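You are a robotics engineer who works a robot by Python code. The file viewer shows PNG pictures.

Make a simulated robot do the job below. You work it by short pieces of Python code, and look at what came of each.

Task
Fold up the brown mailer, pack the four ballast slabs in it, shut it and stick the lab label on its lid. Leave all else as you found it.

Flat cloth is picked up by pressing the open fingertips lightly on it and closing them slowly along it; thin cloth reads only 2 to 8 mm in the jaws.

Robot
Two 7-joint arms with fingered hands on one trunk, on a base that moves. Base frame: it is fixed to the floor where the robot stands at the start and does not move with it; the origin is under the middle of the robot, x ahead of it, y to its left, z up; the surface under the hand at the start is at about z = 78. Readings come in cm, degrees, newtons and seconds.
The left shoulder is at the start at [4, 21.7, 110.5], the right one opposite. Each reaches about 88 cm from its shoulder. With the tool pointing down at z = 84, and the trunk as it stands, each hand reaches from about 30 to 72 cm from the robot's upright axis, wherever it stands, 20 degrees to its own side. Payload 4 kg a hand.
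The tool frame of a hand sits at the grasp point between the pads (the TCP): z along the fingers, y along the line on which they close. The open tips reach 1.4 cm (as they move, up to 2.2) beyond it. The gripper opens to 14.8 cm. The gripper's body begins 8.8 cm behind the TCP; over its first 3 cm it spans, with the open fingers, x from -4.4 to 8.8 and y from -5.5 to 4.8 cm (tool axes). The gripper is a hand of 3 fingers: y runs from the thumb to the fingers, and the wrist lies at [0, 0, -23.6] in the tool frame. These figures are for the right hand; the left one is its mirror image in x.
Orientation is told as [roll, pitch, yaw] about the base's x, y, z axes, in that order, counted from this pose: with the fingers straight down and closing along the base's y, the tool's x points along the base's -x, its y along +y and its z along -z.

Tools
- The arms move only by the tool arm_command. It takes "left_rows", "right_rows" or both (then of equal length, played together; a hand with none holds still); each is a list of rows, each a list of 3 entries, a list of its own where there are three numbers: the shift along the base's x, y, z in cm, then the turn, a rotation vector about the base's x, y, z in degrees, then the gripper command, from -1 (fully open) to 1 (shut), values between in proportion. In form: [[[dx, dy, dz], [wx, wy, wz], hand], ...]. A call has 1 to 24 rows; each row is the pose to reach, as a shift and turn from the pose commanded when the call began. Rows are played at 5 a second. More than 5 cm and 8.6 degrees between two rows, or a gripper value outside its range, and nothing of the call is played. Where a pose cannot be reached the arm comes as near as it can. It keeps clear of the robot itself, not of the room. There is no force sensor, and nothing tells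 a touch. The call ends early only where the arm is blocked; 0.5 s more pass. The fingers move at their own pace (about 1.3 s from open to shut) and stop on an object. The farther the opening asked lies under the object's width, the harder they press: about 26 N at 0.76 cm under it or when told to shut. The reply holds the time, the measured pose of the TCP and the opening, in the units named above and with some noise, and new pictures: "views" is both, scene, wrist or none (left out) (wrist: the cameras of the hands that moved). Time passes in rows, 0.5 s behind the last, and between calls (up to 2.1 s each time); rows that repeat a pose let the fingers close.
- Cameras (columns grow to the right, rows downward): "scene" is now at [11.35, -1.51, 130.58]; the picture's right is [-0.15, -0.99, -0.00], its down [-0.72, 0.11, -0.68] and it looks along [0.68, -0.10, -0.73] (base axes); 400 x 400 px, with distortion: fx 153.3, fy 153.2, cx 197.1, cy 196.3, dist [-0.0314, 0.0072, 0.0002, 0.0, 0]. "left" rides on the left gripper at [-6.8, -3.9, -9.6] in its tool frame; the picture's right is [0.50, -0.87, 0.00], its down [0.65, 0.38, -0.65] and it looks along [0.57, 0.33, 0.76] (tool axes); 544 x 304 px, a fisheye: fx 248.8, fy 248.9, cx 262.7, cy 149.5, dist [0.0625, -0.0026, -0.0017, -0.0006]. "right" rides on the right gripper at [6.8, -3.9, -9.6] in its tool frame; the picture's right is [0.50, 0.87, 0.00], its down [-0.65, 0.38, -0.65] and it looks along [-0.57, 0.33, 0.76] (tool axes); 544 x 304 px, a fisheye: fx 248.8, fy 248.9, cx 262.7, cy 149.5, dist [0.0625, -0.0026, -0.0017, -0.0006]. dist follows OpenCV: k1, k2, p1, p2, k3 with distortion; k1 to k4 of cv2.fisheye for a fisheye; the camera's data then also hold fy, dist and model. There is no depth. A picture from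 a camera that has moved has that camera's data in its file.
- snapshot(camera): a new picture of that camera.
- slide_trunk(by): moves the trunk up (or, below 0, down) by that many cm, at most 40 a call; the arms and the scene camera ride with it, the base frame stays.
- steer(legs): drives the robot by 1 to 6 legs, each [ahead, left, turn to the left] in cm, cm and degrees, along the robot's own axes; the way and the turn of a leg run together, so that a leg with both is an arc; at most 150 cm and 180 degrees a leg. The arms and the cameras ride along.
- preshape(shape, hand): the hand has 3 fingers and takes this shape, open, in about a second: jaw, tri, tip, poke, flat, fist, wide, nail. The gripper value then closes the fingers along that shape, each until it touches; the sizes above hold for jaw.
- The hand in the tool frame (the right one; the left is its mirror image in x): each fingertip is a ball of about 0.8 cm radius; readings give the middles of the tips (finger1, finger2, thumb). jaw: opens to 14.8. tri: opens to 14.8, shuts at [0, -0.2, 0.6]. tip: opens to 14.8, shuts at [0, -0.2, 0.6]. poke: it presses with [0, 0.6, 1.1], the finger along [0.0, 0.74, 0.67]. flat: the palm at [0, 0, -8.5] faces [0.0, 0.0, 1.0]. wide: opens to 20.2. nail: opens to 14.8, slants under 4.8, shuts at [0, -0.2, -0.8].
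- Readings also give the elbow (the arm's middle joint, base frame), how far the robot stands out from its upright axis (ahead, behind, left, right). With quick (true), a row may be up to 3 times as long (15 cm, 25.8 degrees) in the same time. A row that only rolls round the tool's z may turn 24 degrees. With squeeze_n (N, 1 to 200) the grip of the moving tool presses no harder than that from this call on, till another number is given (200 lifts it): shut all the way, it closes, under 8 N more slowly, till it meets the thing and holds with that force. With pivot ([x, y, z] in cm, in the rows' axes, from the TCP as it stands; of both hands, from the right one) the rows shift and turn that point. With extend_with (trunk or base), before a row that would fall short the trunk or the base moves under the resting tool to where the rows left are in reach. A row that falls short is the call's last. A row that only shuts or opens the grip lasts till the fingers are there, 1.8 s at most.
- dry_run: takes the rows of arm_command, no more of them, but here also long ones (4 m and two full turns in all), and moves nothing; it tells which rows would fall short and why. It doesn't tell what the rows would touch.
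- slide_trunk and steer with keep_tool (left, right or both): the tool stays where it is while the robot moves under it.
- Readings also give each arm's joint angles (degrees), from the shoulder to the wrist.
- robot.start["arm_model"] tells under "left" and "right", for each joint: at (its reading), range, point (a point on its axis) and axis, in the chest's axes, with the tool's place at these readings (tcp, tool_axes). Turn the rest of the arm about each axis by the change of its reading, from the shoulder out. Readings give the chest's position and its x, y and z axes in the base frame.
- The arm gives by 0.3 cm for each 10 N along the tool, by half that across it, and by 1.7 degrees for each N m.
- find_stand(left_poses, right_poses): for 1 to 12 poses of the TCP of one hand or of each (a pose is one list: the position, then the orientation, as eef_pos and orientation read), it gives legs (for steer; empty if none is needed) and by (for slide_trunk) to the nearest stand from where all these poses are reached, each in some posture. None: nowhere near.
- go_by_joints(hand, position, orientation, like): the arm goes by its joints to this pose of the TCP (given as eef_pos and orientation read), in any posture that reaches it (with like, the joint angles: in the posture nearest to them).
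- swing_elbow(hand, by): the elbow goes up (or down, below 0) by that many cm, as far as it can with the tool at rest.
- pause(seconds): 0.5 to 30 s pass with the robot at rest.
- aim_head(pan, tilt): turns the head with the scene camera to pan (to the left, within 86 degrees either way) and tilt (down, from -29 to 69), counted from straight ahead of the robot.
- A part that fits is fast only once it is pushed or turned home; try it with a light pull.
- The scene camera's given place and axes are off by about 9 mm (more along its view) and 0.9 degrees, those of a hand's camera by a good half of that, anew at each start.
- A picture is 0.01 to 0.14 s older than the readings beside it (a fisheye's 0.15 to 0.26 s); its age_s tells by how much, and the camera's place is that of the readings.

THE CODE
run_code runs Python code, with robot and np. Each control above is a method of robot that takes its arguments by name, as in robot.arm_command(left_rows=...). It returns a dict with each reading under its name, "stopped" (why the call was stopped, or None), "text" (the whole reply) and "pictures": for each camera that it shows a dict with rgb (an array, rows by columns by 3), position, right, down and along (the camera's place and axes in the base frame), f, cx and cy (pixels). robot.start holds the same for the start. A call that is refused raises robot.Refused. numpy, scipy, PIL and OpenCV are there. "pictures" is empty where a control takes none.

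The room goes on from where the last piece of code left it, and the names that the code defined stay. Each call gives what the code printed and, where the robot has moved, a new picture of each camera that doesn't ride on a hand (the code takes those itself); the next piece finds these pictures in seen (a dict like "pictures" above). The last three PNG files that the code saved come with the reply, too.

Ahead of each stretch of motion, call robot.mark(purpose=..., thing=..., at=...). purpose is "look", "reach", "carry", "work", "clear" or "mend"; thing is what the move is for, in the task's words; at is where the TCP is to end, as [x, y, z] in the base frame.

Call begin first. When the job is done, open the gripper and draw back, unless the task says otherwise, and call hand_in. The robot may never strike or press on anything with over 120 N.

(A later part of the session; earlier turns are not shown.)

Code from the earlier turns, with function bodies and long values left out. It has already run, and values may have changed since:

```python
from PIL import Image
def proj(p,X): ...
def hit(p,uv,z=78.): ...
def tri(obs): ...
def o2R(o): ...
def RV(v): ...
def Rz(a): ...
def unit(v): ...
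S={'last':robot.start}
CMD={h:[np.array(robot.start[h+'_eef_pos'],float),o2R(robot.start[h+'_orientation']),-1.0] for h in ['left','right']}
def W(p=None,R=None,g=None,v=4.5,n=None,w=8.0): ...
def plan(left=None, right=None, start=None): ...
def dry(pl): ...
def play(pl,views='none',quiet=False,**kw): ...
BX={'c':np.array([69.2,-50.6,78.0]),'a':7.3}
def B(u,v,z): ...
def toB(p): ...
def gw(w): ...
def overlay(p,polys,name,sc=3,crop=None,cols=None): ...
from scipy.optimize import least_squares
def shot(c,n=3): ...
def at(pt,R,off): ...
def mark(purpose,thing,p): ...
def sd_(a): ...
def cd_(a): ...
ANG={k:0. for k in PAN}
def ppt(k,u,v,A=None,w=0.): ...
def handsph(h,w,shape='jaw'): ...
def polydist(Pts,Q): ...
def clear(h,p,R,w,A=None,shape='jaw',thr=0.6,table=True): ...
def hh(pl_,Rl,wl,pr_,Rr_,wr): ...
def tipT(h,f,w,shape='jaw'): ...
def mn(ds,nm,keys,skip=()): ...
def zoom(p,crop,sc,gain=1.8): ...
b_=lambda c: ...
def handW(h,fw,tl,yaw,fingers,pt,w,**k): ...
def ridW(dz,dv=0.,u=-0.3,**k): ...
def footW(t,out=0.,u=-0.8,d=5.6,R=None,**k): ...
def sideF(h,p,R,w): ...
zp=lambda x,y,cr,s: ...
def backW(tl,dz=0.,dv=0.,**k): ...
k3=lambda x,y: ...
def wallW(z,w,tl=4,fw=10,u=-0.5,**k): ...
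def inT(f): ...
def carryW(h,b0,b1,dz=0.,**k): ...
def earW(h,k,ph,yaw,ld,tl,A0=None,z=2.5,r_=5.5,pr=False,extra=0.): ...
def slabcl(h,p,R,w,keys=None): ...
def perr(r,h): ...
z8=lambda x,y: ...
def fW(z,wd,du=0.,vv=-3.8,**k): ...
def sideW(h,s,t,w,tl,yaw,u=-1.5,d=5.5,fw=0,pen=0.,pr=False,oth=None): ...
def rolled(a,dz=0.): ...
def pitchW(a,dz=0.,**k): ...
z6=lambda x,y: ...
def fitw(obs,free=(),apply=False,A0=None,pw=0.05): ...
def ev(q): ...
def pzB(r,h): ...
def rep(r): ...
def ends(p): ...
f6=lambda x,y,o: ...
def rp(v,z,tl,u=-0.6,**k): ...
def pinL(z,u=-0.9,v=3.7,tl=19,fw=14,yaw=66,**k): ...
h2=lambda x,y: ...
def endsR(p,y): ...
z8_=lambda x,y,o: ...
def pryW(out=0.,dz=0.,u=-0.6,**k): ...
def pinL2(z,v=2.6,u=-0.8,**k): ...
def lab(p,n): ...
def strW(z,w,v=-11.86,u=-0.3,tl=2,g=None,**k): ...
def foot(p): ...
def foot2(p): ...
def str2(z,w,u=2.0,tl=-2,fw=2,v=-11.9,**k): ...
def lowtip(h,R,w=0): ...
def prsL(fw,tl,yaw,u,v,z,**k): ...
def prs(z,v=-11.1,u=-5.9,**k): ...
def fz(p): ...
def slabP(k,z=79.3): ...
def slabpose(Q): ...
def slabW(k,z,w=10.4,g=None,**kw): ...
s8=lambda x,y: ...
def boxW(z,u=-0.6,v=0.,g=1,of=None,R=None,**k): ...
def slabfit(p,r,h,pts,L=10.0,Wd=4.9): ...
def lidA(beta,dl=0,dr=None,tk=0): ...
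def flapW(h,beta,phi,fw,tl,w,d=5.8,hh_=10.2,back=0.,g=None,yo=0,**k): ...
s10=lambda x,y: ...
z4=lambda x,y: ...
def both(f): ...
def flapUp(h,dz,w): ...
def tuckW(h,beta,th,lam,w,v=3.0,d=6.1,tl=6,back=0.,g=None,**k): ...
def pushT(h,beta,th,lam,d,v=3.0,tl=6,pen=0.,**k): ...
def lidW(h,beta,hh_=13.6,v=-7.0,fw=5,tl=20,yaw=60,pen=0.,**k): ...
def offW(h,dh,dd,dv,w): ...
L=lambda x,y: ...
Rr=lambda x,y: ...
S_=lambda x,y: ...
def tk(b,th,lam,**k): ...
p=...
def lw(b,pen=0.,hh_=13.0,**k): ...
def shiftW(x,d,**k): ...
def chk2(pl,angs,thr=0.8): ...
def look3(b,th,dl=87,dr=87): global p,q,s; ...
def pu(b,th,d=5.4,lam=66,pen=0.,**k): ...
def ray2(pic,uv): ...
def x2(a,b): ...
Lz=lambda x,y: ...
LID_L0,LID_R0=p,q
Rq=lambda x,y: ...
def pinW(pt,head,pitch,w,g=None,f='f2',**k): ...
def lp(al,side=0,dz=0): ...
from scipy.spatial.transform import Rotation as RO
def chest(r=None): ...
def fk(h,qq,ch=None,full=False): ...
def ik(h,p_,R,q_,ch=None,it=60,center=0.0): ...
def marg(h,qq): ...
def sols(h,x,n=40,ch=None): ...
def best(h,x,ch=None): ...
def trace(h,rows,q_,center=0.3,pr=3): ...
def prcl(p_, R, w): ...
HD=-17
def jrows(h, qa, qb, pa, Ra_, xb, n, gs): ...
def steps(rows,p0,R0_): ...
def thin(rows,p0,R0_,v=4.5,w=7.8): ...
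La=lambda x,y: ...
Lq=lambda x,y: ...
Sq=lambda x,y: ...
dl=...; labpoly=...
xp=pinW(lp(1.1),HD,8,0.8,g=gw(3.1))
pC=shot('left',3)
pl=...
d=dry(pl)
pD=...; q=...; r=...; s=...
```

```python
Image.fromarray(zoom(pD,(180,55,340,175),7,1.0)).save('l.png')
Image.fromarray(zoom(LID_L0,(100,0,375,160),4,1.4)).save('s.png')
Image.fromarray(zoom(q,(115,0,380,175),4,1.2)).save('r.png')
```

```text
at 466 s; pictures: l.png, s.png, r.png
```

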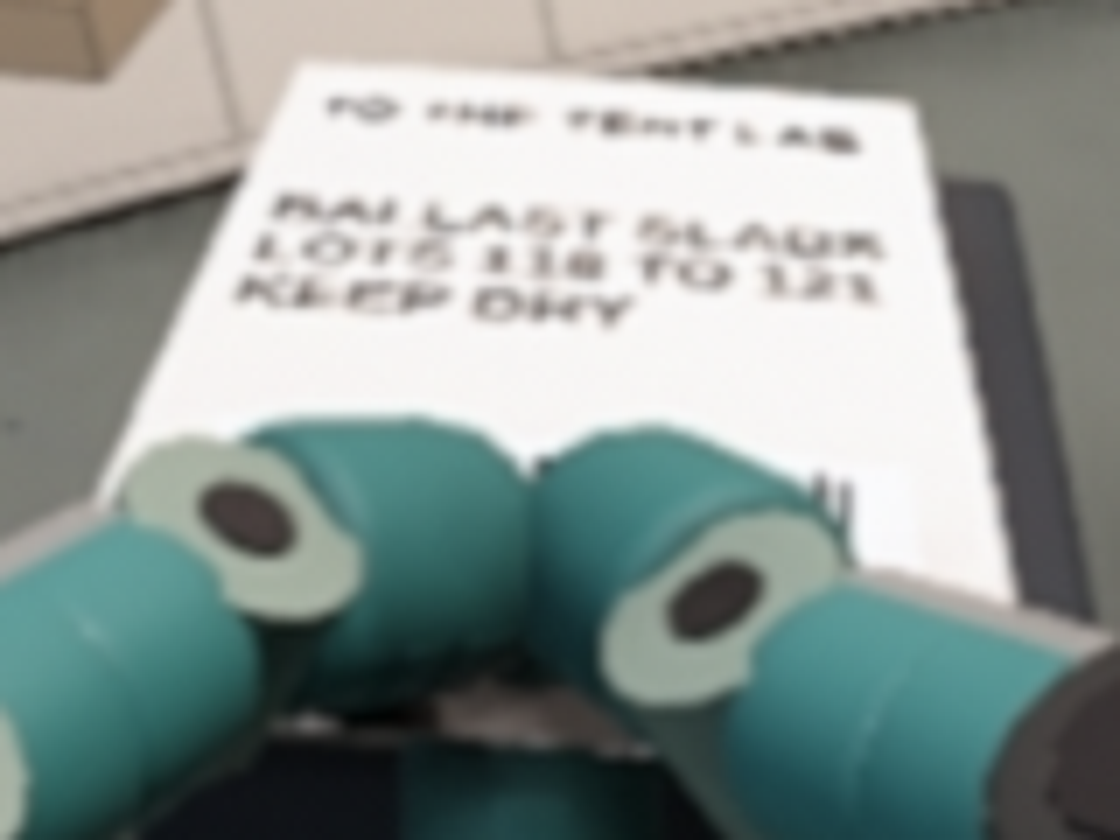

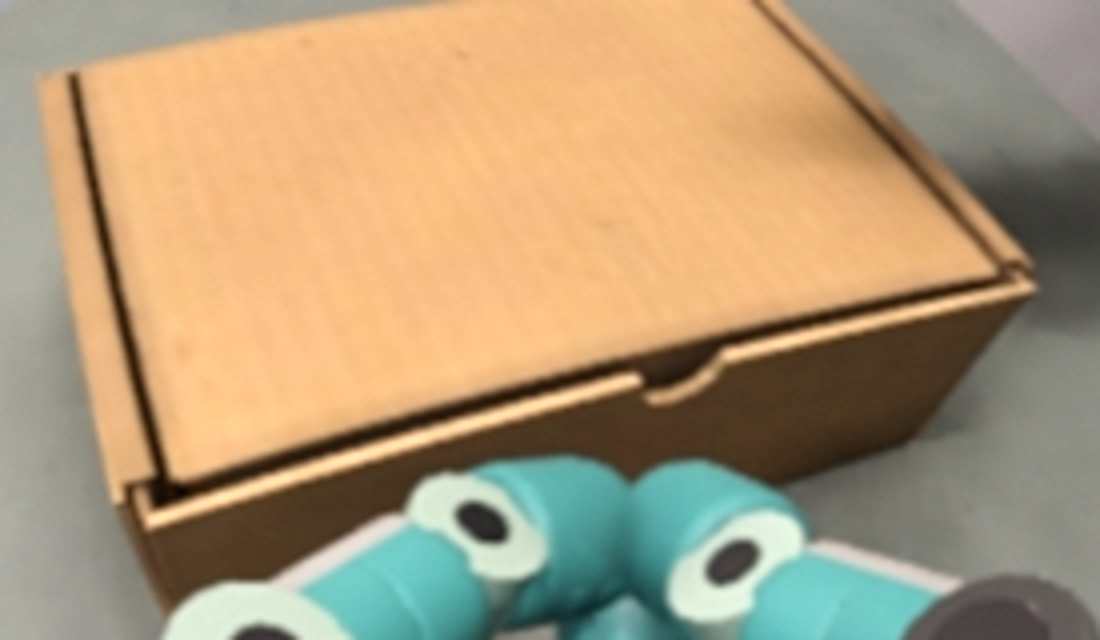

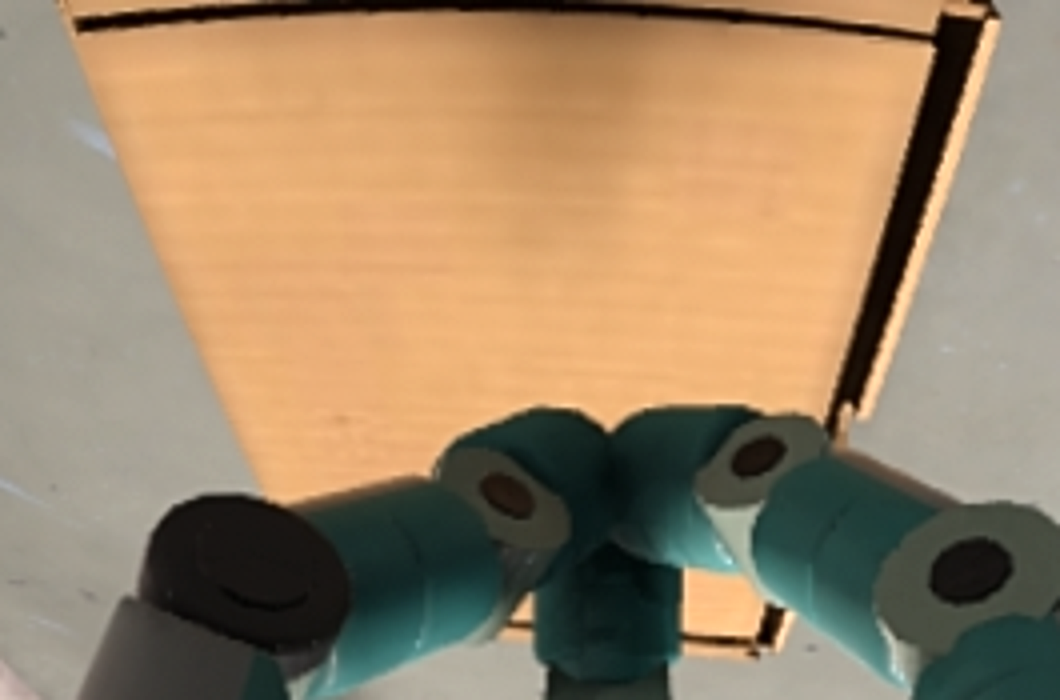

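```python
Ls=lambda x,y:(100+x/4,y/4);Rs_=lambda x,y:(115+x/4,y/4)
oL=[('lid',31.2,10.8,-.12,Ls(165,484)),('lid',31.2,-10.8,-.12,Ls(1000,274)),('lid',16.1,10.8,-.12,Ls(80,72)),('F',-15.97,11.55,0,Ls(148,523)),('F',-15.97,-11.55,0,Ls(1035,288)),('F',-7.7,-11.55,-.12,Ls(912,440)),('F',-15.97,1.1,0,Ls(640,378)),('F',-15.97,-1.1,0,Ls(722,354))]
oR=[('lid',31.2,-10.8,-.12,Rs_(935,44)),('lid',16.1,-10.8,-.12,Rs_(76,33)),('lid',31.2,10.8,-.12,Rs_(757,638)),('F',-15.97,-11.55,0,Rs_(990,20))]
A1=fitw([(LID_L0,oL),(q,oR)],['lid','F','K'],False,lidA(91,88,88,88));print(A1['lid']-90+A1['K'])
# label in hand
def campose(pic,h='left'):
    return pic['position'],pic['along']
Ld=lambda x,y:(180+x/7-.5,55+y/7-.5)
def fitlab(pic,farL,farR,edgeL,edgeR,near,c0,a0,pit0,pinch=None):
    def P(v,al,sd): return v[:3]+Rz(v[3])@RV([0,v[4],0])@RV([v[5],0,0])@np.array([al,sd,0])
    def dline(v,a,b,uv):
        U=proj(pic,np.linspace(P(v,*a),P(v,*b),60));i=np.argmin(np.linalg.norm(U-uv,axis=1));i=min(i,58);t=unit(np.r_[U[i+1]-U[i],0])[:2];return t[0]*(uv[1]-U[i,1])-t[1]*(uv[0]-U[i,0])
    def f(v):
        e=list(proj(pic,np.array([P(v,11.6,3.85)]))[0]-farL)+list(proj(pic,np.array([P(v,11.6,-3.85)]))[0]-farR)
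        e+=[dline(v,(0,3.85),(11.6,3.85),np.array(edgeL)),dline(v,(0,-3.85),(11.6,-3.85),np.array(edgeR))]+[dline(v,(0,-3.85),(0,3.85),np.array(u)) for u in near]
        if pinch is not None: e.append(5*(pinch-v[:3])@(Rz(v[3])@RV([0,v[4],0])@RV([v[5],0,0]))[:,2])
        return np.array(e+[0.02*v[5]])
    so=least_squares(f,list(c0)+[a0,pit0,0]);print(np.round(so.x,2),np.round(so.fun,1));v=so.x
    return v[:3],Rz(v[3])@RV([0,v[4],0])@RV([v[5],0,0])
r=S['last'];Rm=o2R(r['left_orientation']);pm=np.array(r['left_eef_pos']);tp=np.array(r['left_fingertips']);pcT=(tp[1]+(tp[0]+tp[2])/2)/2
lc,lR=fitlab(pD,Ld(300,63),Ld(915,100),Ld(105,480),Ld(1015,590),[Ld(300,735),Ld(620,755)],lp(-1.5,0,4.8),-20,8,pm+Rm@pcT)
LH=dict(c=Rm.T@(lc-pm),R=Rm.T@lR);print(LH, 'pinch in label',lR.T@(pm+Rm@pcT-lc))
```

```text
pose [ 66.64 -58.12] -5.45 {'lid': 89.8, 'F': 85.1, 'K': 91.7} dz [-0.25  0.04] res [ 2.7 -0.6 -0.8 -0.4 -0.8 -2.3 -0.6 -0.3 -0.7 -0.7 -1.4  0.7 -1.  -0.  -0.1  0.5  1.6 -0.2 -0.3  0.9  1.2 -0.4  2.  -1.3]
91.47380087251075
[ 46.23  13.79  90.41 -20.43   5.31   1.57] [ 0.   0.1 -0.  -0.1  0.1 -0.1 -0.2  0.2  0.3  0. ]
{'c': array([ 0.22,  0.32, -0.68]), 'R': array([[-0.01, -0.53, -0.85],
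       [-0.07,  0.85, -0.53],
       [ 1.  ,  0.06, -0.05]])} pinch in label [ 1.27 -0.02  0.05]
at 466 s; pictures: none, as the robot has not moved
```

```python
BX['c']=np.array([66.6,-58.14,78.]);BX['a']=-5.45;ANG.update(F=85.1,K=91.5);AS=lidA(91.5,88,88,88)
def lidP(hh_,v,dz=0.): return ppt('lid',16.1+hh_,v,AS,w=-(0.125+dz))
print(lidP(0,0),lidP(15.1,0),lidP(7.55,-2.3))
FAR=lidP(7.55-5.8,-2.3)     # middle of the label's far edge, box frame
def placeW(ang,hp,dz=0.,back=0.,w=None,**k):
    # label inclined by ang about its far edge; hand pitched by hp
    e=np.array([-cd_(ang),0,sd_(ang)]);pt=B(*(FAR+e*(11.6-1.27+back)+[0,0,dz]))
    R=Rz(BX['a'])@RV([0,hp-2.7,0])@LH['R'].T
    return W(pt-R@pcT,R,1 if w is None else gw(w),**k)
for hp in (22,28,34):
    for ang in (16,12,9,6):
        x=placeW(ang,hp);print(hp,ang,np.round(toB(x['p']),1),mn(clear('left',x['p'],x['R'],0,AS,thr=5)) if 0 else min(clear('left',x['p'],x['R'],0,AS,thr=5).items(),key=lambda t:t[1]),min(clear('left',x['p'],x['R'],1.2,AS,thr=5).items(),key=lambda t:t[1]))
for hp in (22,28,34): print(hp);best('left',placeW(12,hp))
```

```text
[7.48 0.   8.82] [-7.62  0.    8.43] [-0.07 -2.3   8.62]
22 16 [-4.6 -2.4 12.1] ('F:f2L2', 0.3) ('F:f2L2', 0.1)
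22 12 [-4.8 -2.4 11.4] ('F:f2L2', -0.3) ('F:f2L2', -0.4)
22 9 [-4.9 -2.4 10.8] ('F:f2L2', -0.5) ('lid:f2L1', -0.8)
22 6 [-5.  -2.4 10.3] ('lid:f2L1', -0.9) ('lid:f2L1', -0.9)
28 16 [-4.6 -2.4 12.1] ('F:f2L2', 0.8) ('F:f2L2', 0.5)
28 12 [-4.8 -2.4 11.4] ('F:f2L2', 0.2) ('F:f2L2', -0.2)
28 9 [-4.9 -2.4 10.9] ('F:f2L2', -0.3) ('F:f2L2', -0.8)
28 6 [-4.9 -2.4 10.3] ('lid:f2L1', -0.6) ('F:f2L2', -0.9)
34 16 [-4.5 -2.4 12.1] ('F:f2L2', 1.3) ('F:f2L2', 0.9)
34 12 [-4.7 -2.4 11.4] ('F:f2L2', 0.6) ('F:f2L2', 0.2)
34 9 [-4.8 -2.4 10.9] ('F:f2L2', 0.0) ('F:f2L2', -0.4)
34 6 [-4.9 -2.4 10.4] ('F:f2L2', -0.5) ('F:f2L2', -0.8)
22
    (0, 0) [  65    4  -95  108   36 -119 -108] m 27 elb [ 41. -31.  99.]
    (1, 0) [ 60   5 -90 108 132 118 -14] m 28 elb [ 40. -31.  96.]
28
    (0, 0) [  74    3 -100  108   50 -118 -101] m 26 elb [ 43. -32. 104.]
    (1, 0) [ 54   3 -79 108 134 119 -26] m 26 elb [ 38. -32.  94.]
34
    (0, 0) [  41   -4  -60  106   30 -120 -147] m 19 elb [ 34. -37.  89.]
    (1, 0) [ 49   0 -69 106 134 122 -39] m 23 elb [ 37. -34.  92.]
at 466 s; pictures: none, as the robot has not moved
```

```python
from scipy.interpolate import CubicSpline
def spl(h,wps,g=None,v=4.5):
    P=np.array([CMD[h][0]]+[x['p'] for x in wps]);R0_=CMD[h][1];Rv=np.array([np.zeros(3)]+[RO.from_matrix(x['R']@R0_.T).as_rotvec(degrees=True) for x in wps])
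    t=np.r_[0,np.cumsum(np.linalg.norm(np.diff(P,axis=0),axis=1)**0.8)];cs=CubicSpline(t,np.c_[P,Rv],bc_type='natural');T=np.linspace(0,t[-1],500)[1:]
    return thin([[y[:3],RV(y[3:])@R0_,CMD[h][2] if g is None else g] for y in cs(T)],*CMD[h][:2],v=v)
def labC(p_,R): return np.array([p_+R@(LH['c']+LH['R']@np.array([a,b,0])) for a,b in ((0,3.85),(0,-3.85),(11.6,-3.85),(11.6,3.85))])
xa=placeW(25.3,28,dz=2.5)
wps=[pinW(lp(0.5,-2.5,9),-20,3,0),pinW((54,-4,99),-22,-12,0),pinW((60,-22,101),-17,-14,0),pinW((62,-42,100),-12,2,0),pinW(B(-4.2,2,19.5),-5,21,0),xa]
rowsL=spl('left',wps);print(len(rowsL))
qn=np.array(S['last']['left_joint angles']);trace('left',rowsL,qn,0,2)
def rW(hh_,v,dz,w=0,fw=5,tl=20,**k):
    R=handW('right',fw,tl,60,None,(0,0,0),0)['R'];return W(at(lidP(hh_,v,dz+0.8),R,tipT('right','f1',w)),R,1 if w==0 else gw(w),**k)
xr=rW(2.5,-6.5,6.5);n=len(rowsL)
rowsR=[list(CMD['right'])]*(n-10)+plan(right=[dict(xr,n=5)])['right'];rowsR+= [rowsR[-1]]*(n-len(rowsR))
pl={'left':rowsL,'right':rowsR}
for i in range(n):
    p_,R,g=rowsL[i];C=labC(p_,R);sp=handsph('right',0);Rr2=np.array([rowsR[i][0]+rowsR[i][1]@c for _,c,_ in sp])
    print(i,np.round(p_),'lab far',np.round(C[2:].mean(0)),prcl(p_,R,0)['pr'][0],prcl(p_,R,0)['low'],clear('left',p_,R,0,AS,thr=4),hh(p_,R,0,rowsR[i][0],rowsR[i][1],0)[0],round(float((polydist(Rr2,C)-np.array([s_[2] for s_ in sp])).min()),1))
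d=dry(pl)
```

```text
19
   0 [47. 11. 94.] [  79   86 -124   60 -116  -77   11] 0.0 [  9.   2. 112.]
   2 [49.  4. 98.] [  82   88 -122   76 -113  -70   -2] 0.0 [  8.   2. 113.]
   4 [53. -3. 99.] [  81   84 -121   89  -99  -66  -22] 0.0 [ 11.   2. 112.]
   6 [ 57. -11. 100.] [  79   79 -119  101  -84  -62  -44] 0.0 [ 14.   2. 111.]
   8 [ 59. -19. 101.] [  78   72 -116  112  -64  -61  -69] 0.0 [ 18.   1. 111.]
   10 [ 60. -28. 101.] [  77   63 -113  122  -41  -66  -92] 0.01 [ 23.  -1. 109.]
   12 [ 61. -36. 101.] [  77   51 -110  129  -15  -79 -108] 0.01 [ 30.  -6. 108.]
   14 [ 62. -45. 100.] [  76   36 -102  131   13  -97 -114] 0.01 [ 37. -13. 107.]
   16 [ 62. -53.  99.] [  74   18  -91  124   40 -116 -114] 0.01 [ 42. -23. 105.]
   18 [ 62. -60.  94.] [  70    4  -87  109   52 -123 -111] 0.0 [ 43. -32. 102.]
0 [47. 11. 94.] lab far [57.  7. 94.] 6.8 89.7 {} 73.6 66.9
1 [48.  8. 97.] lab far [58.  3. 97.] 7.5 90.8 {} 70.1 63.0
2 [49.  4. 98.] lab far [59. -1. 99.] 7.3 90.2 {} 66.1 59.0
3 [51.  0. 99.] lab far [ 61.  -4. 100.] 8.4 89.3 {} 62.2 55.2
4 [53. -3. 99.] lab far [ 63.  -8. 101.] 9.4 88.6 {} 58.0 51.4
5 [ 55.  -7. 100.] lab far [ 65. -12. 102.] 11.2 88.3 {} 54.0 47.8
6 [ 57. -11. 100.] lab far [ 66. -15. 103.] 13.0 88.3 {} 49.8 44.1
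7 [ 58. -15. 101.] lab far [ 68. -19. 104.] 15.1 88.7 {} 45.7 40.4
8 [ 59. -19. 101.] lab far [ 69. -23. 104.] 18.4 89.3 {} 41.4 36.7
9 [ 60. -24. 101.] lab far [ 70. -27. 104.] 22.3 90.1 {} 37.0 32.3
10 [ 60. -28. 101.] lab far [ 70. -31. 103.] 26.4 91.0 {} 32.9 27.9
11 [ 61. -32. 101.] lab far [ 71. -35. 103.] 30.7 92.1 {} 28.7 23.3
12 [ 61. -36. 101.] lab far [ 72. -39. 102.] 35.3 93.4 {} 24.8 18.8
13 [ 61. -41. 100.] lab far [ 72. -43. 100.] 39.9 95.0 {} 21.3 14.4
14 [ 62. -45. 100.] lab far [ 72. -47.  99.] 44.6 95.5 {} 17.5 10.5
15 [ 62. -49. 100.] lab far [ 72. -51.  98.] 49.1 95.6 {} 13.8 6.9
16 [ 62. -53.  99.] lab far [ 72. -55.  96.] 53.6 95.2 {} 10.3 3.5
17 [ 62. -57.  97.] lab far [ 72. -58.  93.] 56.9 93.9 {} 8.2 1.7
18 [ 62. -60.  94.] lab far [ 72. -61.  89.] 59.5 91.5 {} 6.1 3.2
19 rows; every row is in reach
left fingertips at the last pose, as now bent (base frame): [[63.0, -59.4, 94.3], [62.5, -60.0, 93.1], [63.0, -60.6, 94.1]]
right fingertips at the last pose, as now bent (base frame): [[71.0, -65.1, 94.1], [71.6, -64.2, 94.5], [72.0, -65.2, 94.2]]
at 466 s; pictures: scene
```

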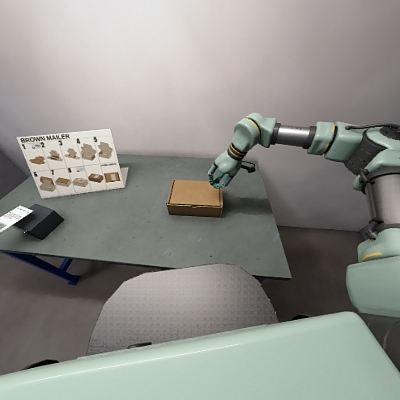

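```python
xr=rW(2.5,-8.5,7.0)
rowsR=[list(CMD['right'])]*(n-10)+plan(right=[dict(xr,n=5)])['right'];rowsR+= [rowsR[-1]]*(n-len(rowsR))
pl={'left':rowsL+[rowsL[-1]],'right':rowsR+[rowsR[-1]]}
d=dry(pl)
def tgt(dz=0.): return [B(*lidP(7.55+a,-2.3+b,dz)) for a,b in ((5.8,3.85),(5.8,-3.85),(-5.8,-3.85),(-5.8,3.85),(5.8,3.85))]
def lidpoly(): return [B(*lidP(a,b)) for a,b in ((0,10.8),(0,-10.8),(15.1,-10.8),(15.1,10.8),(0,10.8))]
def look4(held=True):
    global p,q,s
    r=S['last'];C=labC(np.array(r['left_eef_pos']),o2R(r['left_orientation']));P=[tgt(),lidpoly()]+([list(C)+[C[0]]] if held else [])
    p=shot('left',3);overlay(p,[proj(p,dl(x)) for x in P],'l.png',2.5,None)
    q=shot('right',3);overlay(q,[proj(q,dl(x)) for x in P],'r.png',2.5,None)
    s=shot('scene',3);overlay(s,[proj(s,dl(x)) for x in P],'s.png',8,(135,140,260,245))
if 'every row' in d['text']:
    mark('carry','lab label',placeW(16,28)['p']);r=play(pl);look4()
```

```text
20 rows; every row is in reach
left fingertips at the last pose, as now bent (base frame): [[63.0, -59.4, 94.3], [62.5, -60.0, 93.1], [63.0, -60.6, 94.1]]
right fingertips at the last pose, as now bent (base frame): [[70.8, -67.1, 94.6], [71.4, -66.2, 95.0], [71.8, -67.2, 94.7]]
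t 471.1 stopped None
  left [ 62.44 -59.93  93.95] [-44.1, -49.4, 49.4] w 0.0 err [ 0.05  0.21 -0.22] 0.7 ('J', [67.8, 5.1, -85.8, 112.0, 50.2, -124.6, -111.5], 'elb', [42.7, -30.94, 101.47])
  right [ 71.07 -67.03  95.19] [5.7, -20.1, 54.4] w 0.0 err [-0.12 -0.09 -0.12] 0.3 ('J', [98.3, 33.5, -101.0, 74.2, -94.7, 79.1, 55.1], 'elb', [46.05, -92.38, 119.38])
at 471 s; pictures: scene, l.png, r.png, s.png
```

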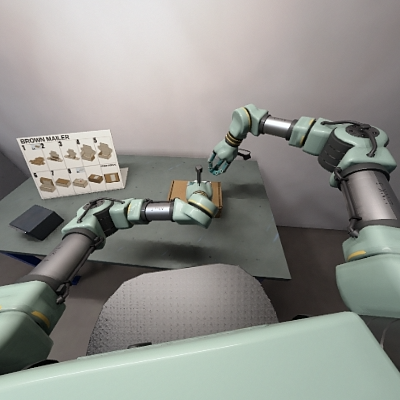

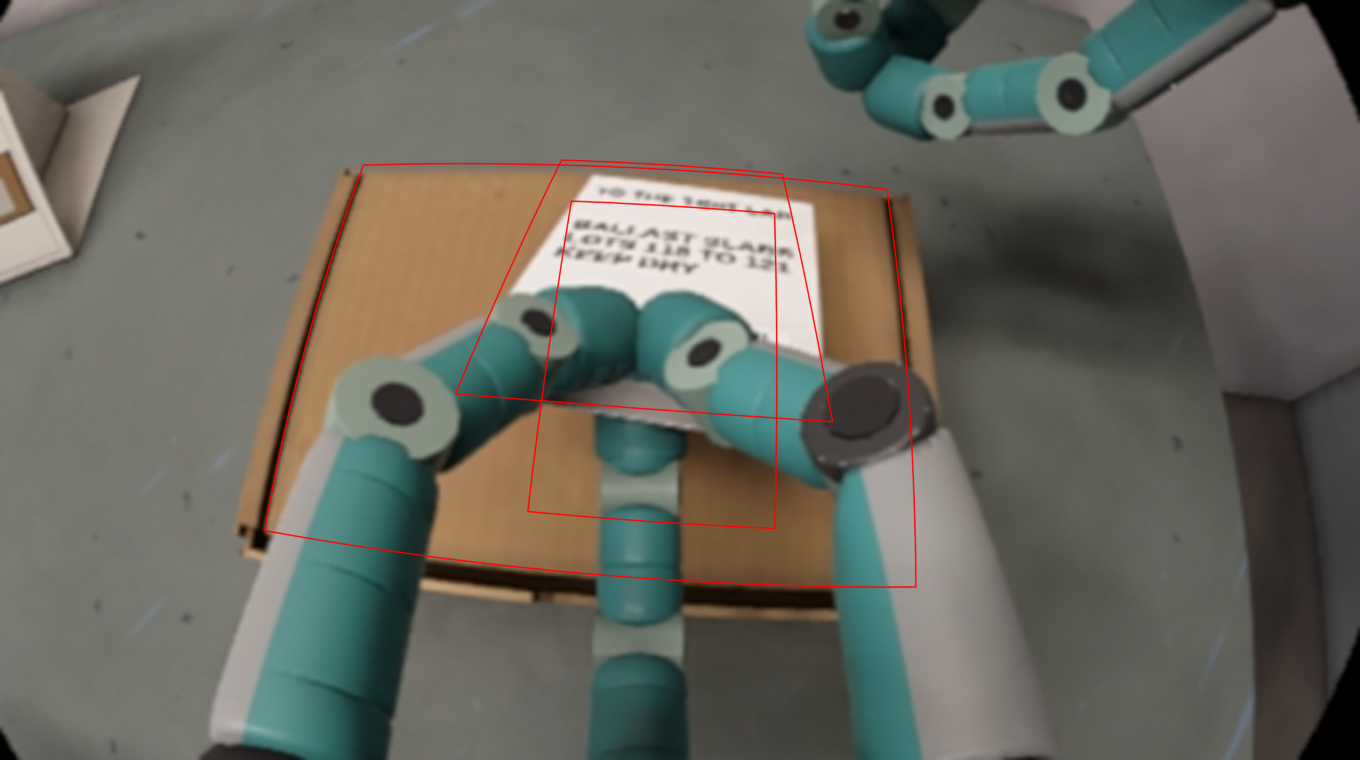

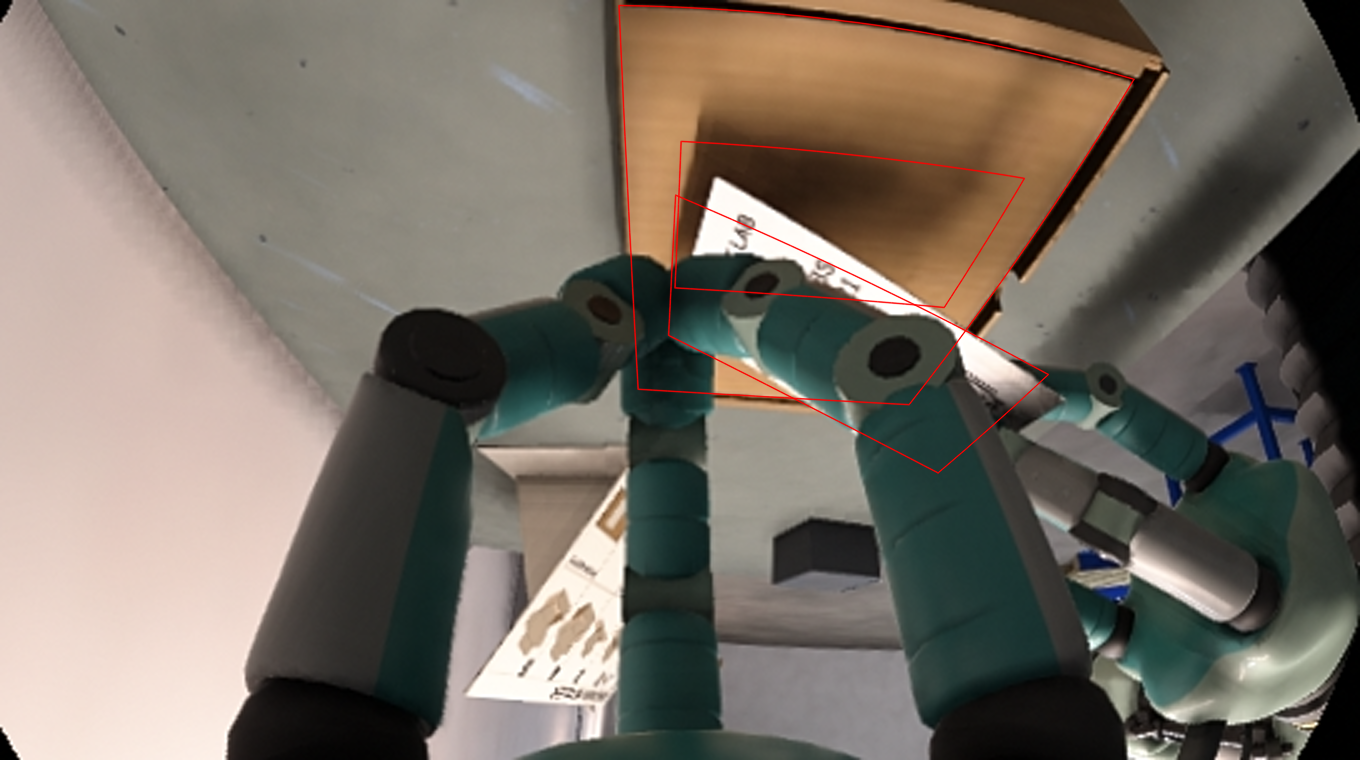

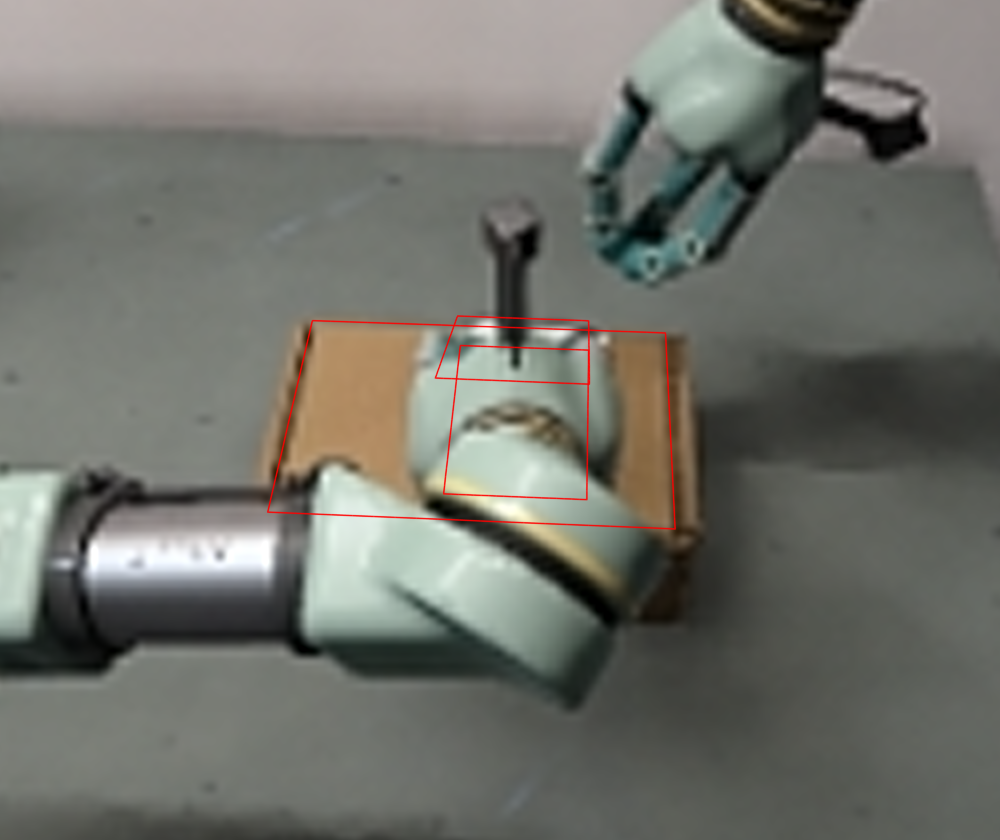

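```python
Image.fromarray(zoom(p,(190,60,350,185),7,1.0)).save('l.png')
Image.fromarray(zoom(q,(260,55,440,190),6,1.0)).save('r.png')
print(S['last']['left_fingertips'])
```

```text
[[-0.7, 0.36, 0.46], [0.67, 0.49, 0.61], [0.04, -0.62, 0.62]]
at 471 s; pictures: l.png, r.png
```

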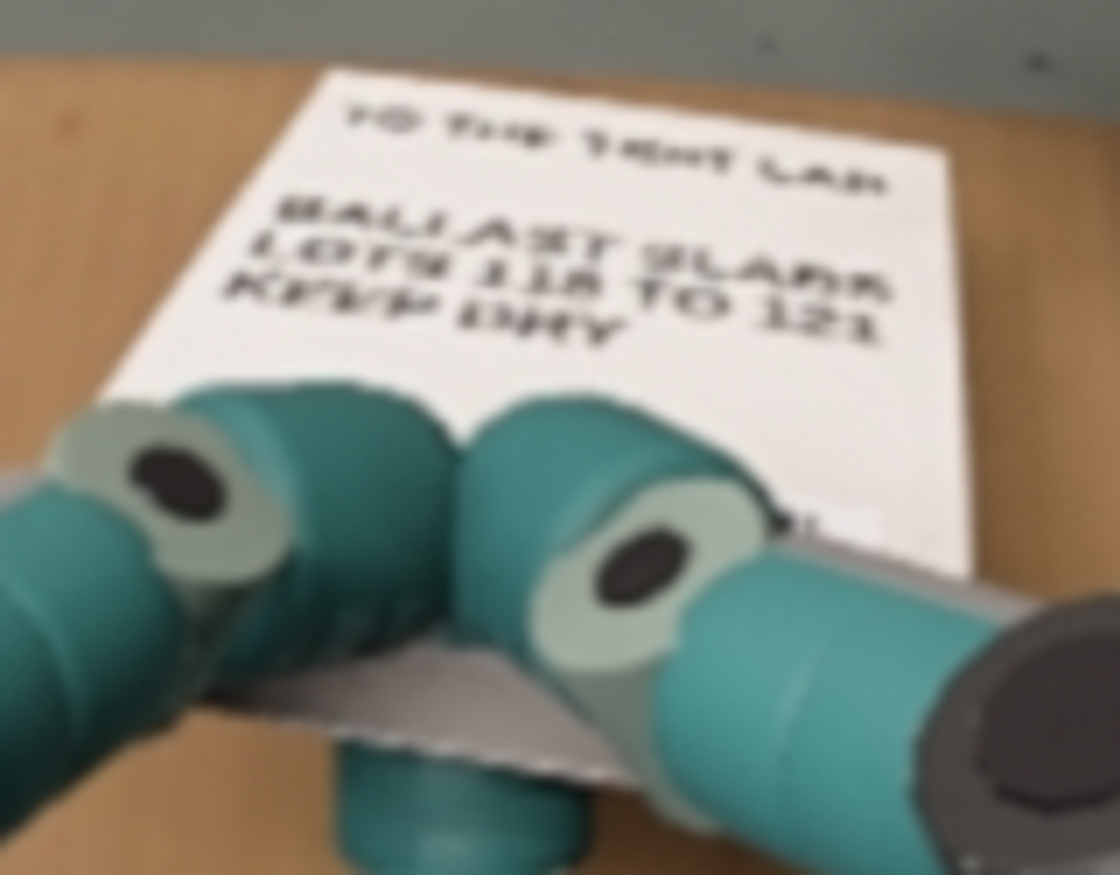

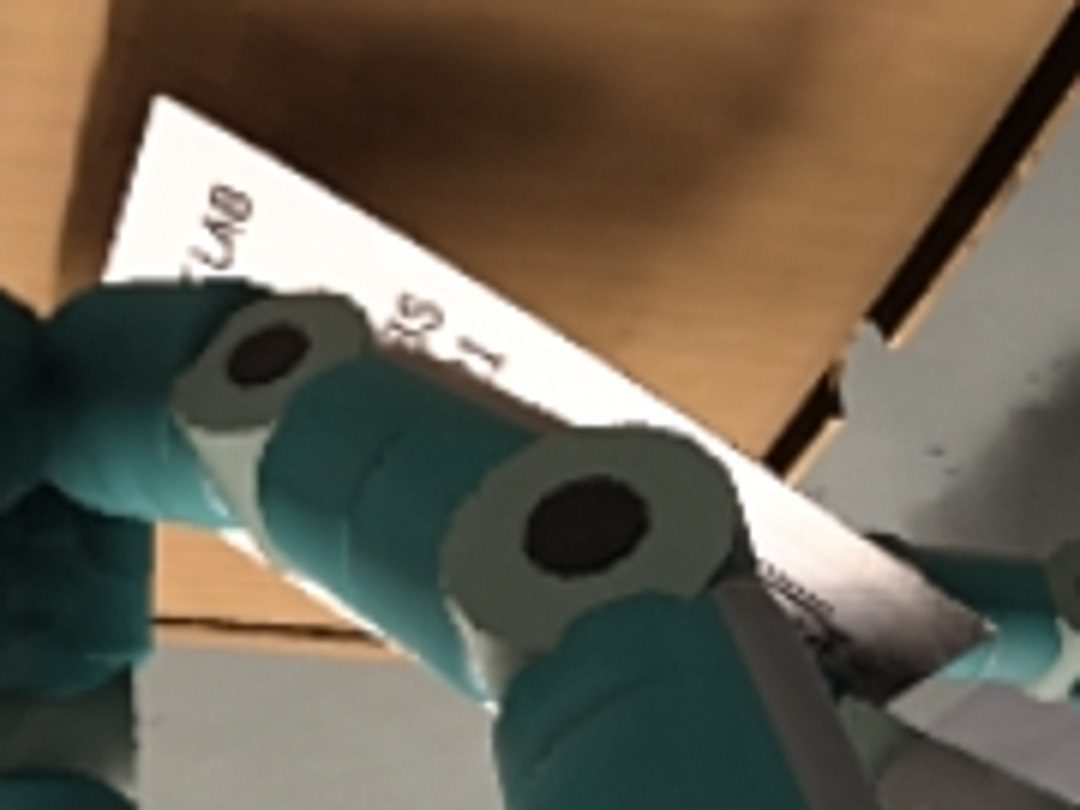

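```python
Ld=lambda x,y:np.array((190+x/7-.5,60+y/7-.5));Rd=lambda x,y:np.array((260+x/6-.5,55+y/6-.5))
r=S['last'];Rm=o2R(r['left_orientation']);pm=np.array(r['left_eef_pos'])
lc,lR=fitlab(p,Ld(332,68),Ld(946,150),Ld(110,385),Ld(972,570),[Ld(300,722),Ld(610,780)],pm+Rm@LH['c'],-10,28,pm+Rm@pcT)
LH=dict(c=Rm.T@(lc-pm),R=Rm.T@lR);pin_=lR.T@(pm+Rm@pcT-lc);print('pinch in label',pin_)
C=labC(pm,Rm);print(np.round([toB(c) for c in C],2))
print('tri farR',toB(tri([(p,Ld(946,150)),(q,Rd(158,95))])[0]),'reproj right',proj(q,C[[2,1]]),Rd(158,95),Rd(995,632))
# lid back edge in the left picture
print('lid back',[np.round(toB(hit(p,Ld(*u),86.8)[0]),2) for u in ((50,55),(1050,115))])
print('lid corners',[np.round(toB(hit(p,np.array(u)/2.5-.5,z_)[0]),2) for u,z_ in (((361,174),86.8),((886,196),86.8),((265,535),86.45))])
```

```text
[ 61.45 -59.51  94.13 -13.48  27.87  -2.61] [ 0.1 -0.   0.   0.1  0.3 -0.1  0.4 -0.4  0.4 -0.1]
pinch in label [ 1.58 -0.04  0.09]
[[-4.54  1.97 15.97]
 [-5.45 -5.67 16.28]
 [ 4.7  -7.11 10.86]
 [ 5.61  0.53 10.55]]
tri farR [ 4.57 -7.   11.14] reproj right [[284.99  65.7 ]
 [425.95 155.61]] [285.83  70.33] [425.33 159.83]
lid back [array([7.19, 4.94, 8.8 ]), array([ 7.18, -9.22,  8.8 ])]
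lid corners [array([ 7.01, 10.76,  8.8 ]), array([  7.14, -10.72,   8.8 ]), array([-7.77, 10.73,  8.45])]
at 471 s; pictures: none, as the robot has not moved
```

```python
FAR=lidP(7.55-5.8,-2.3)+[-0.2,0,0]
def placeW(ang,lpit,dz=0.,back=0.,w=None,**k):
    e=np.array([-cd_(ang),0,sd_(ang)]);pt=B(*(FAR+e*(11.6-pin_[0]+back)+[0,0,dz]))
    R=Rz(BX['a'])@RV([0,lpit,0])@LH['R'].T
    return W(pt-R@pcT,R,1 if w is None else gw(w),**k)
def labQ(ang): 
    e=np.array([-cd_(ang),0,sd_(ang)]);return np.array([B(*(FAR+e*a+[0,b,0])) for a,b in ((0,3.85),(0,-3.85),(11.6,-3.85),(11.6,3.85))])
def rOn(ang,al,pen=0.,dv=0.,fw=0,tl=20,**k):
    R=handW('right',fw,tl,60,None,(0,0,0),0)['R'];e=np.array([-cd_(ang),0,sd_(ang)]);nn=np.array([sd_(ang),0,cd_(ang)])
    return W(at(FAR+e*al+nn*(0.8-pen)+[0,dv,0],R,tipT('right','f1',0)),R,1,**k)
def rcl(x,ang):
    sp=handsph('right',0);X=np.array([x['p']+x['R']@c for _,c,_ in sp]);ds=polydist(X,labQ(ang))-np.array([s_[2] for s_ in sp]);o=np.argsort(ds)[:4]
    return [(sp[i][0],round(float(ds[i]),2)) for i in o],clear('right',x['p'],x['R'],0,AS,thr=0.8)
for ang in (18,16):
    x=placeW(ang,29);xr=rOn(ang,1.5)
    print(ang,np.round(toB(x['p']),1),clear('left',x['p'],x['R'],0,AS,thr=1.2),clear('left',x['p'],x['R'],1.2,AS,thr=0.9));print('   ',rcl(xr,ang),hh(x['p'],x['R'],0,xr['p'],xr['R'],0))
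Lw=[placeW(28.5,28.5,dz=1.2),placeW(28,29,dz=0.1),placeW(22,29),placeW(17,29),W(),W(n=1)]
Rw=[W(),rOn(17,1.0,-4.8,-3.5),rOn(17,1.3,-2.8,-1),rOn(17,1.5,-1.2),rOn(17,1.5,-0.35),W()]
pl=plan(left=Lw,right=Rw);trace('left',pl['left'],np.array(r['left_joint angles']),0,2);d=dry(pl)
```

```text
18 [-4.4 -2.5 12.4] {'F:f2L2': 1.1} {'F:f2L2': 0.8}
    ([('f1tip', 0.0), ('f1L1', 0.34), ('thtip', 0.43), ('f2tip', 0.6)], {'lid:thtip': 0.4, 'lid:f1tip': 0.5}) (3.9, 'thL1', 'f1L2')
16 [-4.5 -2.5 12. ] {'F:f2L2': 0.8, 'lid:f2L2': 1.0, 'tuck:f2L2': 1.0, 'lid:f2L1': 1.0} {'F:f2L2': 0.5, 'lid:f2L1': 0.6, 'lid:f2L2': 0.7, 'tuck:f2L2': 0.7, 'tuck:f2L1': 0.8}
    ([('f1tip', -0.0), ('f1L1', 0.37), ('thtip', 0.38), ('f2tip', 0.59)], {'lid:thtip': 0.4, 'lid:f1tip': 0.4}) (4.0, 'thL1', 'f1L2')
   0 [ 63. -60.  93.] [  65    0  -85  105   53 -133 -107] 0.0 [ 42. -35. 100.]
   2 [ 62. -60.  91.] [  64    0  -87  104   50 -131 -107] 0.02 [ 42. -34.  99.]
   4 [ 62. -60.  90.] [  63    0  -88  104   49 -131 -106] 0.01 [ 41. -34.  99.]
   5 [ 62. -60.  90.] [  63    0  -88  104   49 -131 -106] 0.01 [ 41. -34.  99.]
6 rows; every row is in reach
left fingertips at the last pose, as now bent (base frame): [[62.5, -59.3, 90.3], [62.1, -60.0, 89.1], [62.7, -60.5, 90.1]]
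right fingertips at the last pose, as now bent (base frame): [[71.0, -60.9, 88.3], [71.6, -60.0, 88.7], [72.0, -61.0, 88.3]]
at 471 s; pictures: scene
```

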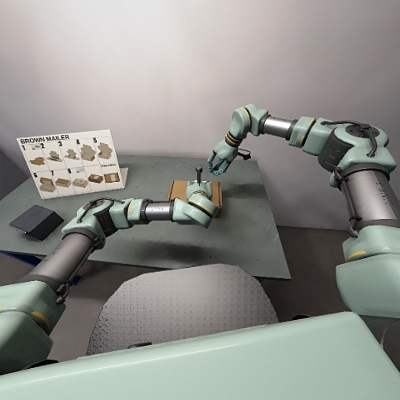

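```python
Rw=[W(),rOn(17,1.0,-5.2,-4),rOn(17,1.3,-3.2,-1.5),rOn(17,1.5,-1.0),W(),W()][:5]
Lw=[placeW(28.5,28.5,dz=1.4),placeW(28,29,dz=0.2),placeW(22,29),placeW(17,29),W(n=1)]
pl=plan(left=Lw,right=Rw);mark('carry','lab label',pl['left'][-1][0]);r=play(pl);look4(False)
```

```text
t 472.7 stopped None
  left [ 61.96 -59.88  90.17] [-40.9, -50.8, 53.5] w 0.0 err [ 0.    0.28 -0.02] 0.2 ('J', [62.8, 1.0, -87.3, 106.0, 49.5, -132.0, -106.1], 'elb', [41.32, -34.02, 98.66])
  right [ 71.64 -60.76  89.44] [10.0, -17.2, 53.2] w 0.0 err [-0.05  0.   -0.2 ] 0.3 ('J', [91.9, 22.7, -101.1, 62.6, -92.7, 78.6, 54.2], 'elb', [48.81, -85.83, 116.03])
at 473 s; pictures: scene, l.png, r.png, s.png
```

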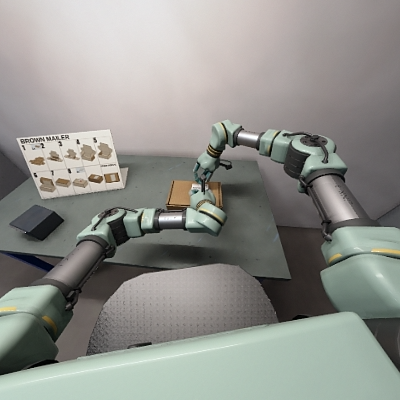

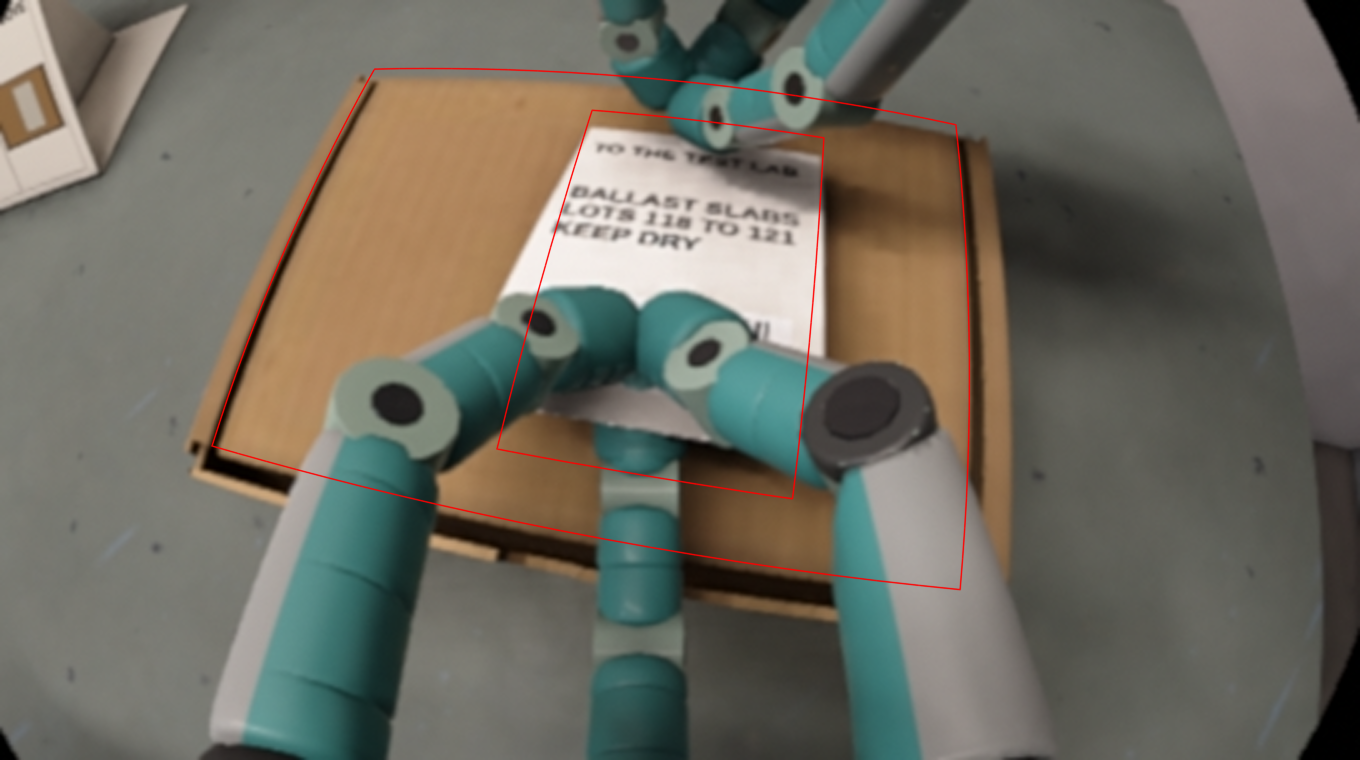

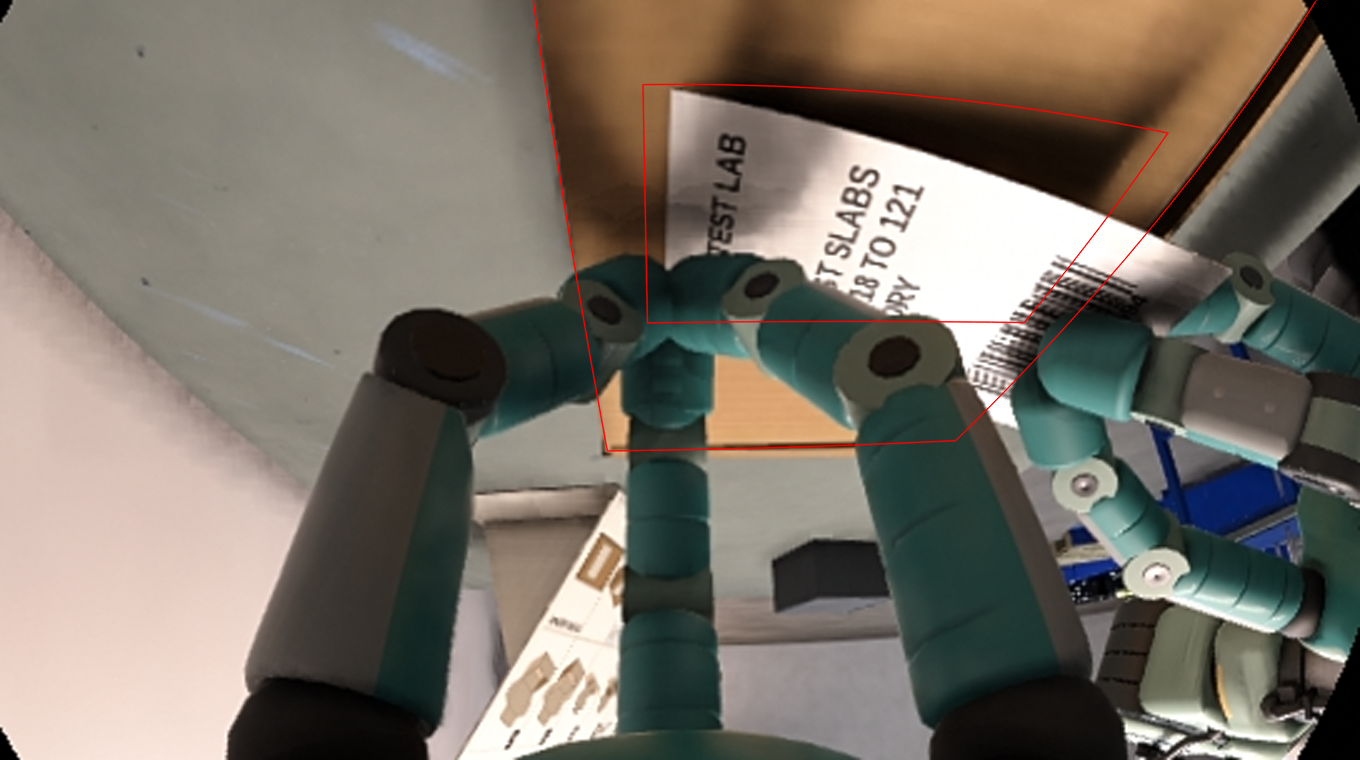

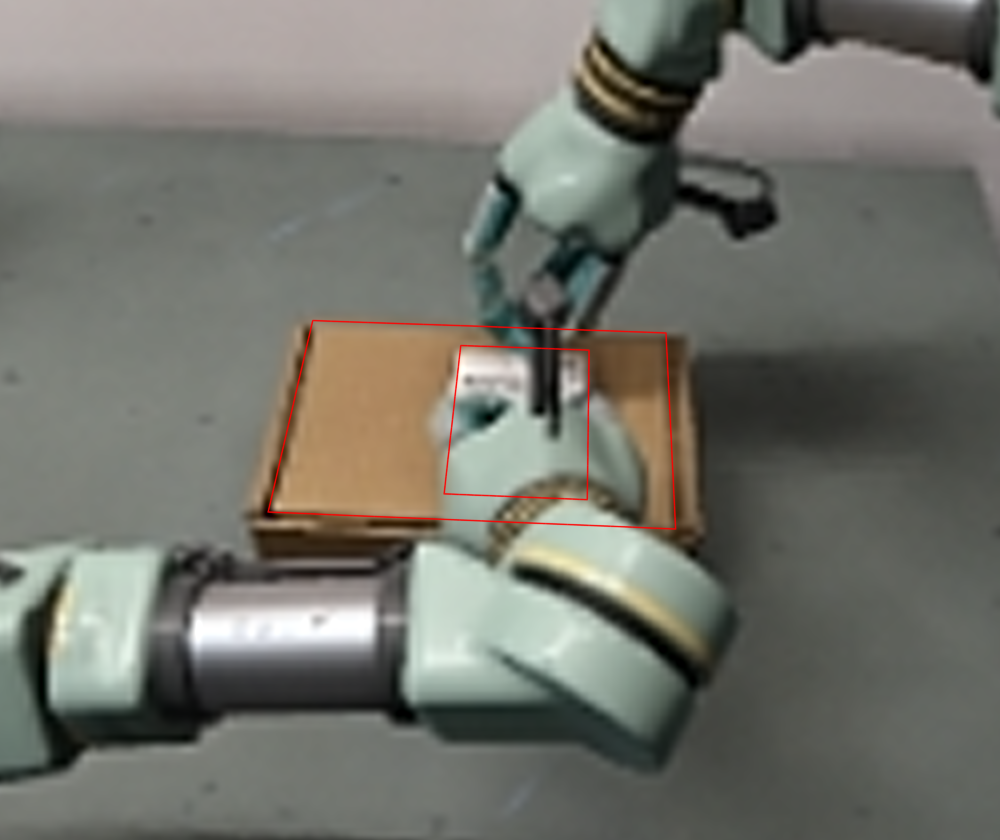

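```python
xl=shiftW(placeW(17,29),(0.5,-0.1,0))
pl=plan(left=[xl,W(),W(),W(n=1)],right=[rOn(17,1.5,-0.7),rOn(17,1.5,-0.1),rOn(17,1.5,0.22),W()])
mark('work','lab label',pl['right'][-1][0]);r=play(pl);look4(False);print(r['right_fingertips'])
```

```text
t 473.5 stopped None
  left [ 62.57 -60.25  90.22] [-40.9, -50.8, 53.5] w 0.0 err [0.12 0.06 0.03] 0.2 ('J', [63.6, 0.8, -87.6, 104.8, 49.0, -130.3, -106.7], 'elb', [41.54, -34.0, 99.11])
  right [ 71.32 -60.9   88.4 ] [9.9, -17.3, 53.2] w 0.0 err [-0.01 -0.17 -0.07] 0.4 ('J', [91.0, 23.2, -101.1, 63.3, -93.0, 77.5, 54.8], 'elb', [48.36, -86.0, 115.22])
[[0.51, 0.29, 0.56], [-0.72, 0.24, 0.65], [0.05, -0.6, 0.58]]
at 474 s; pictures: scene, l.png, r.png, s.png
```

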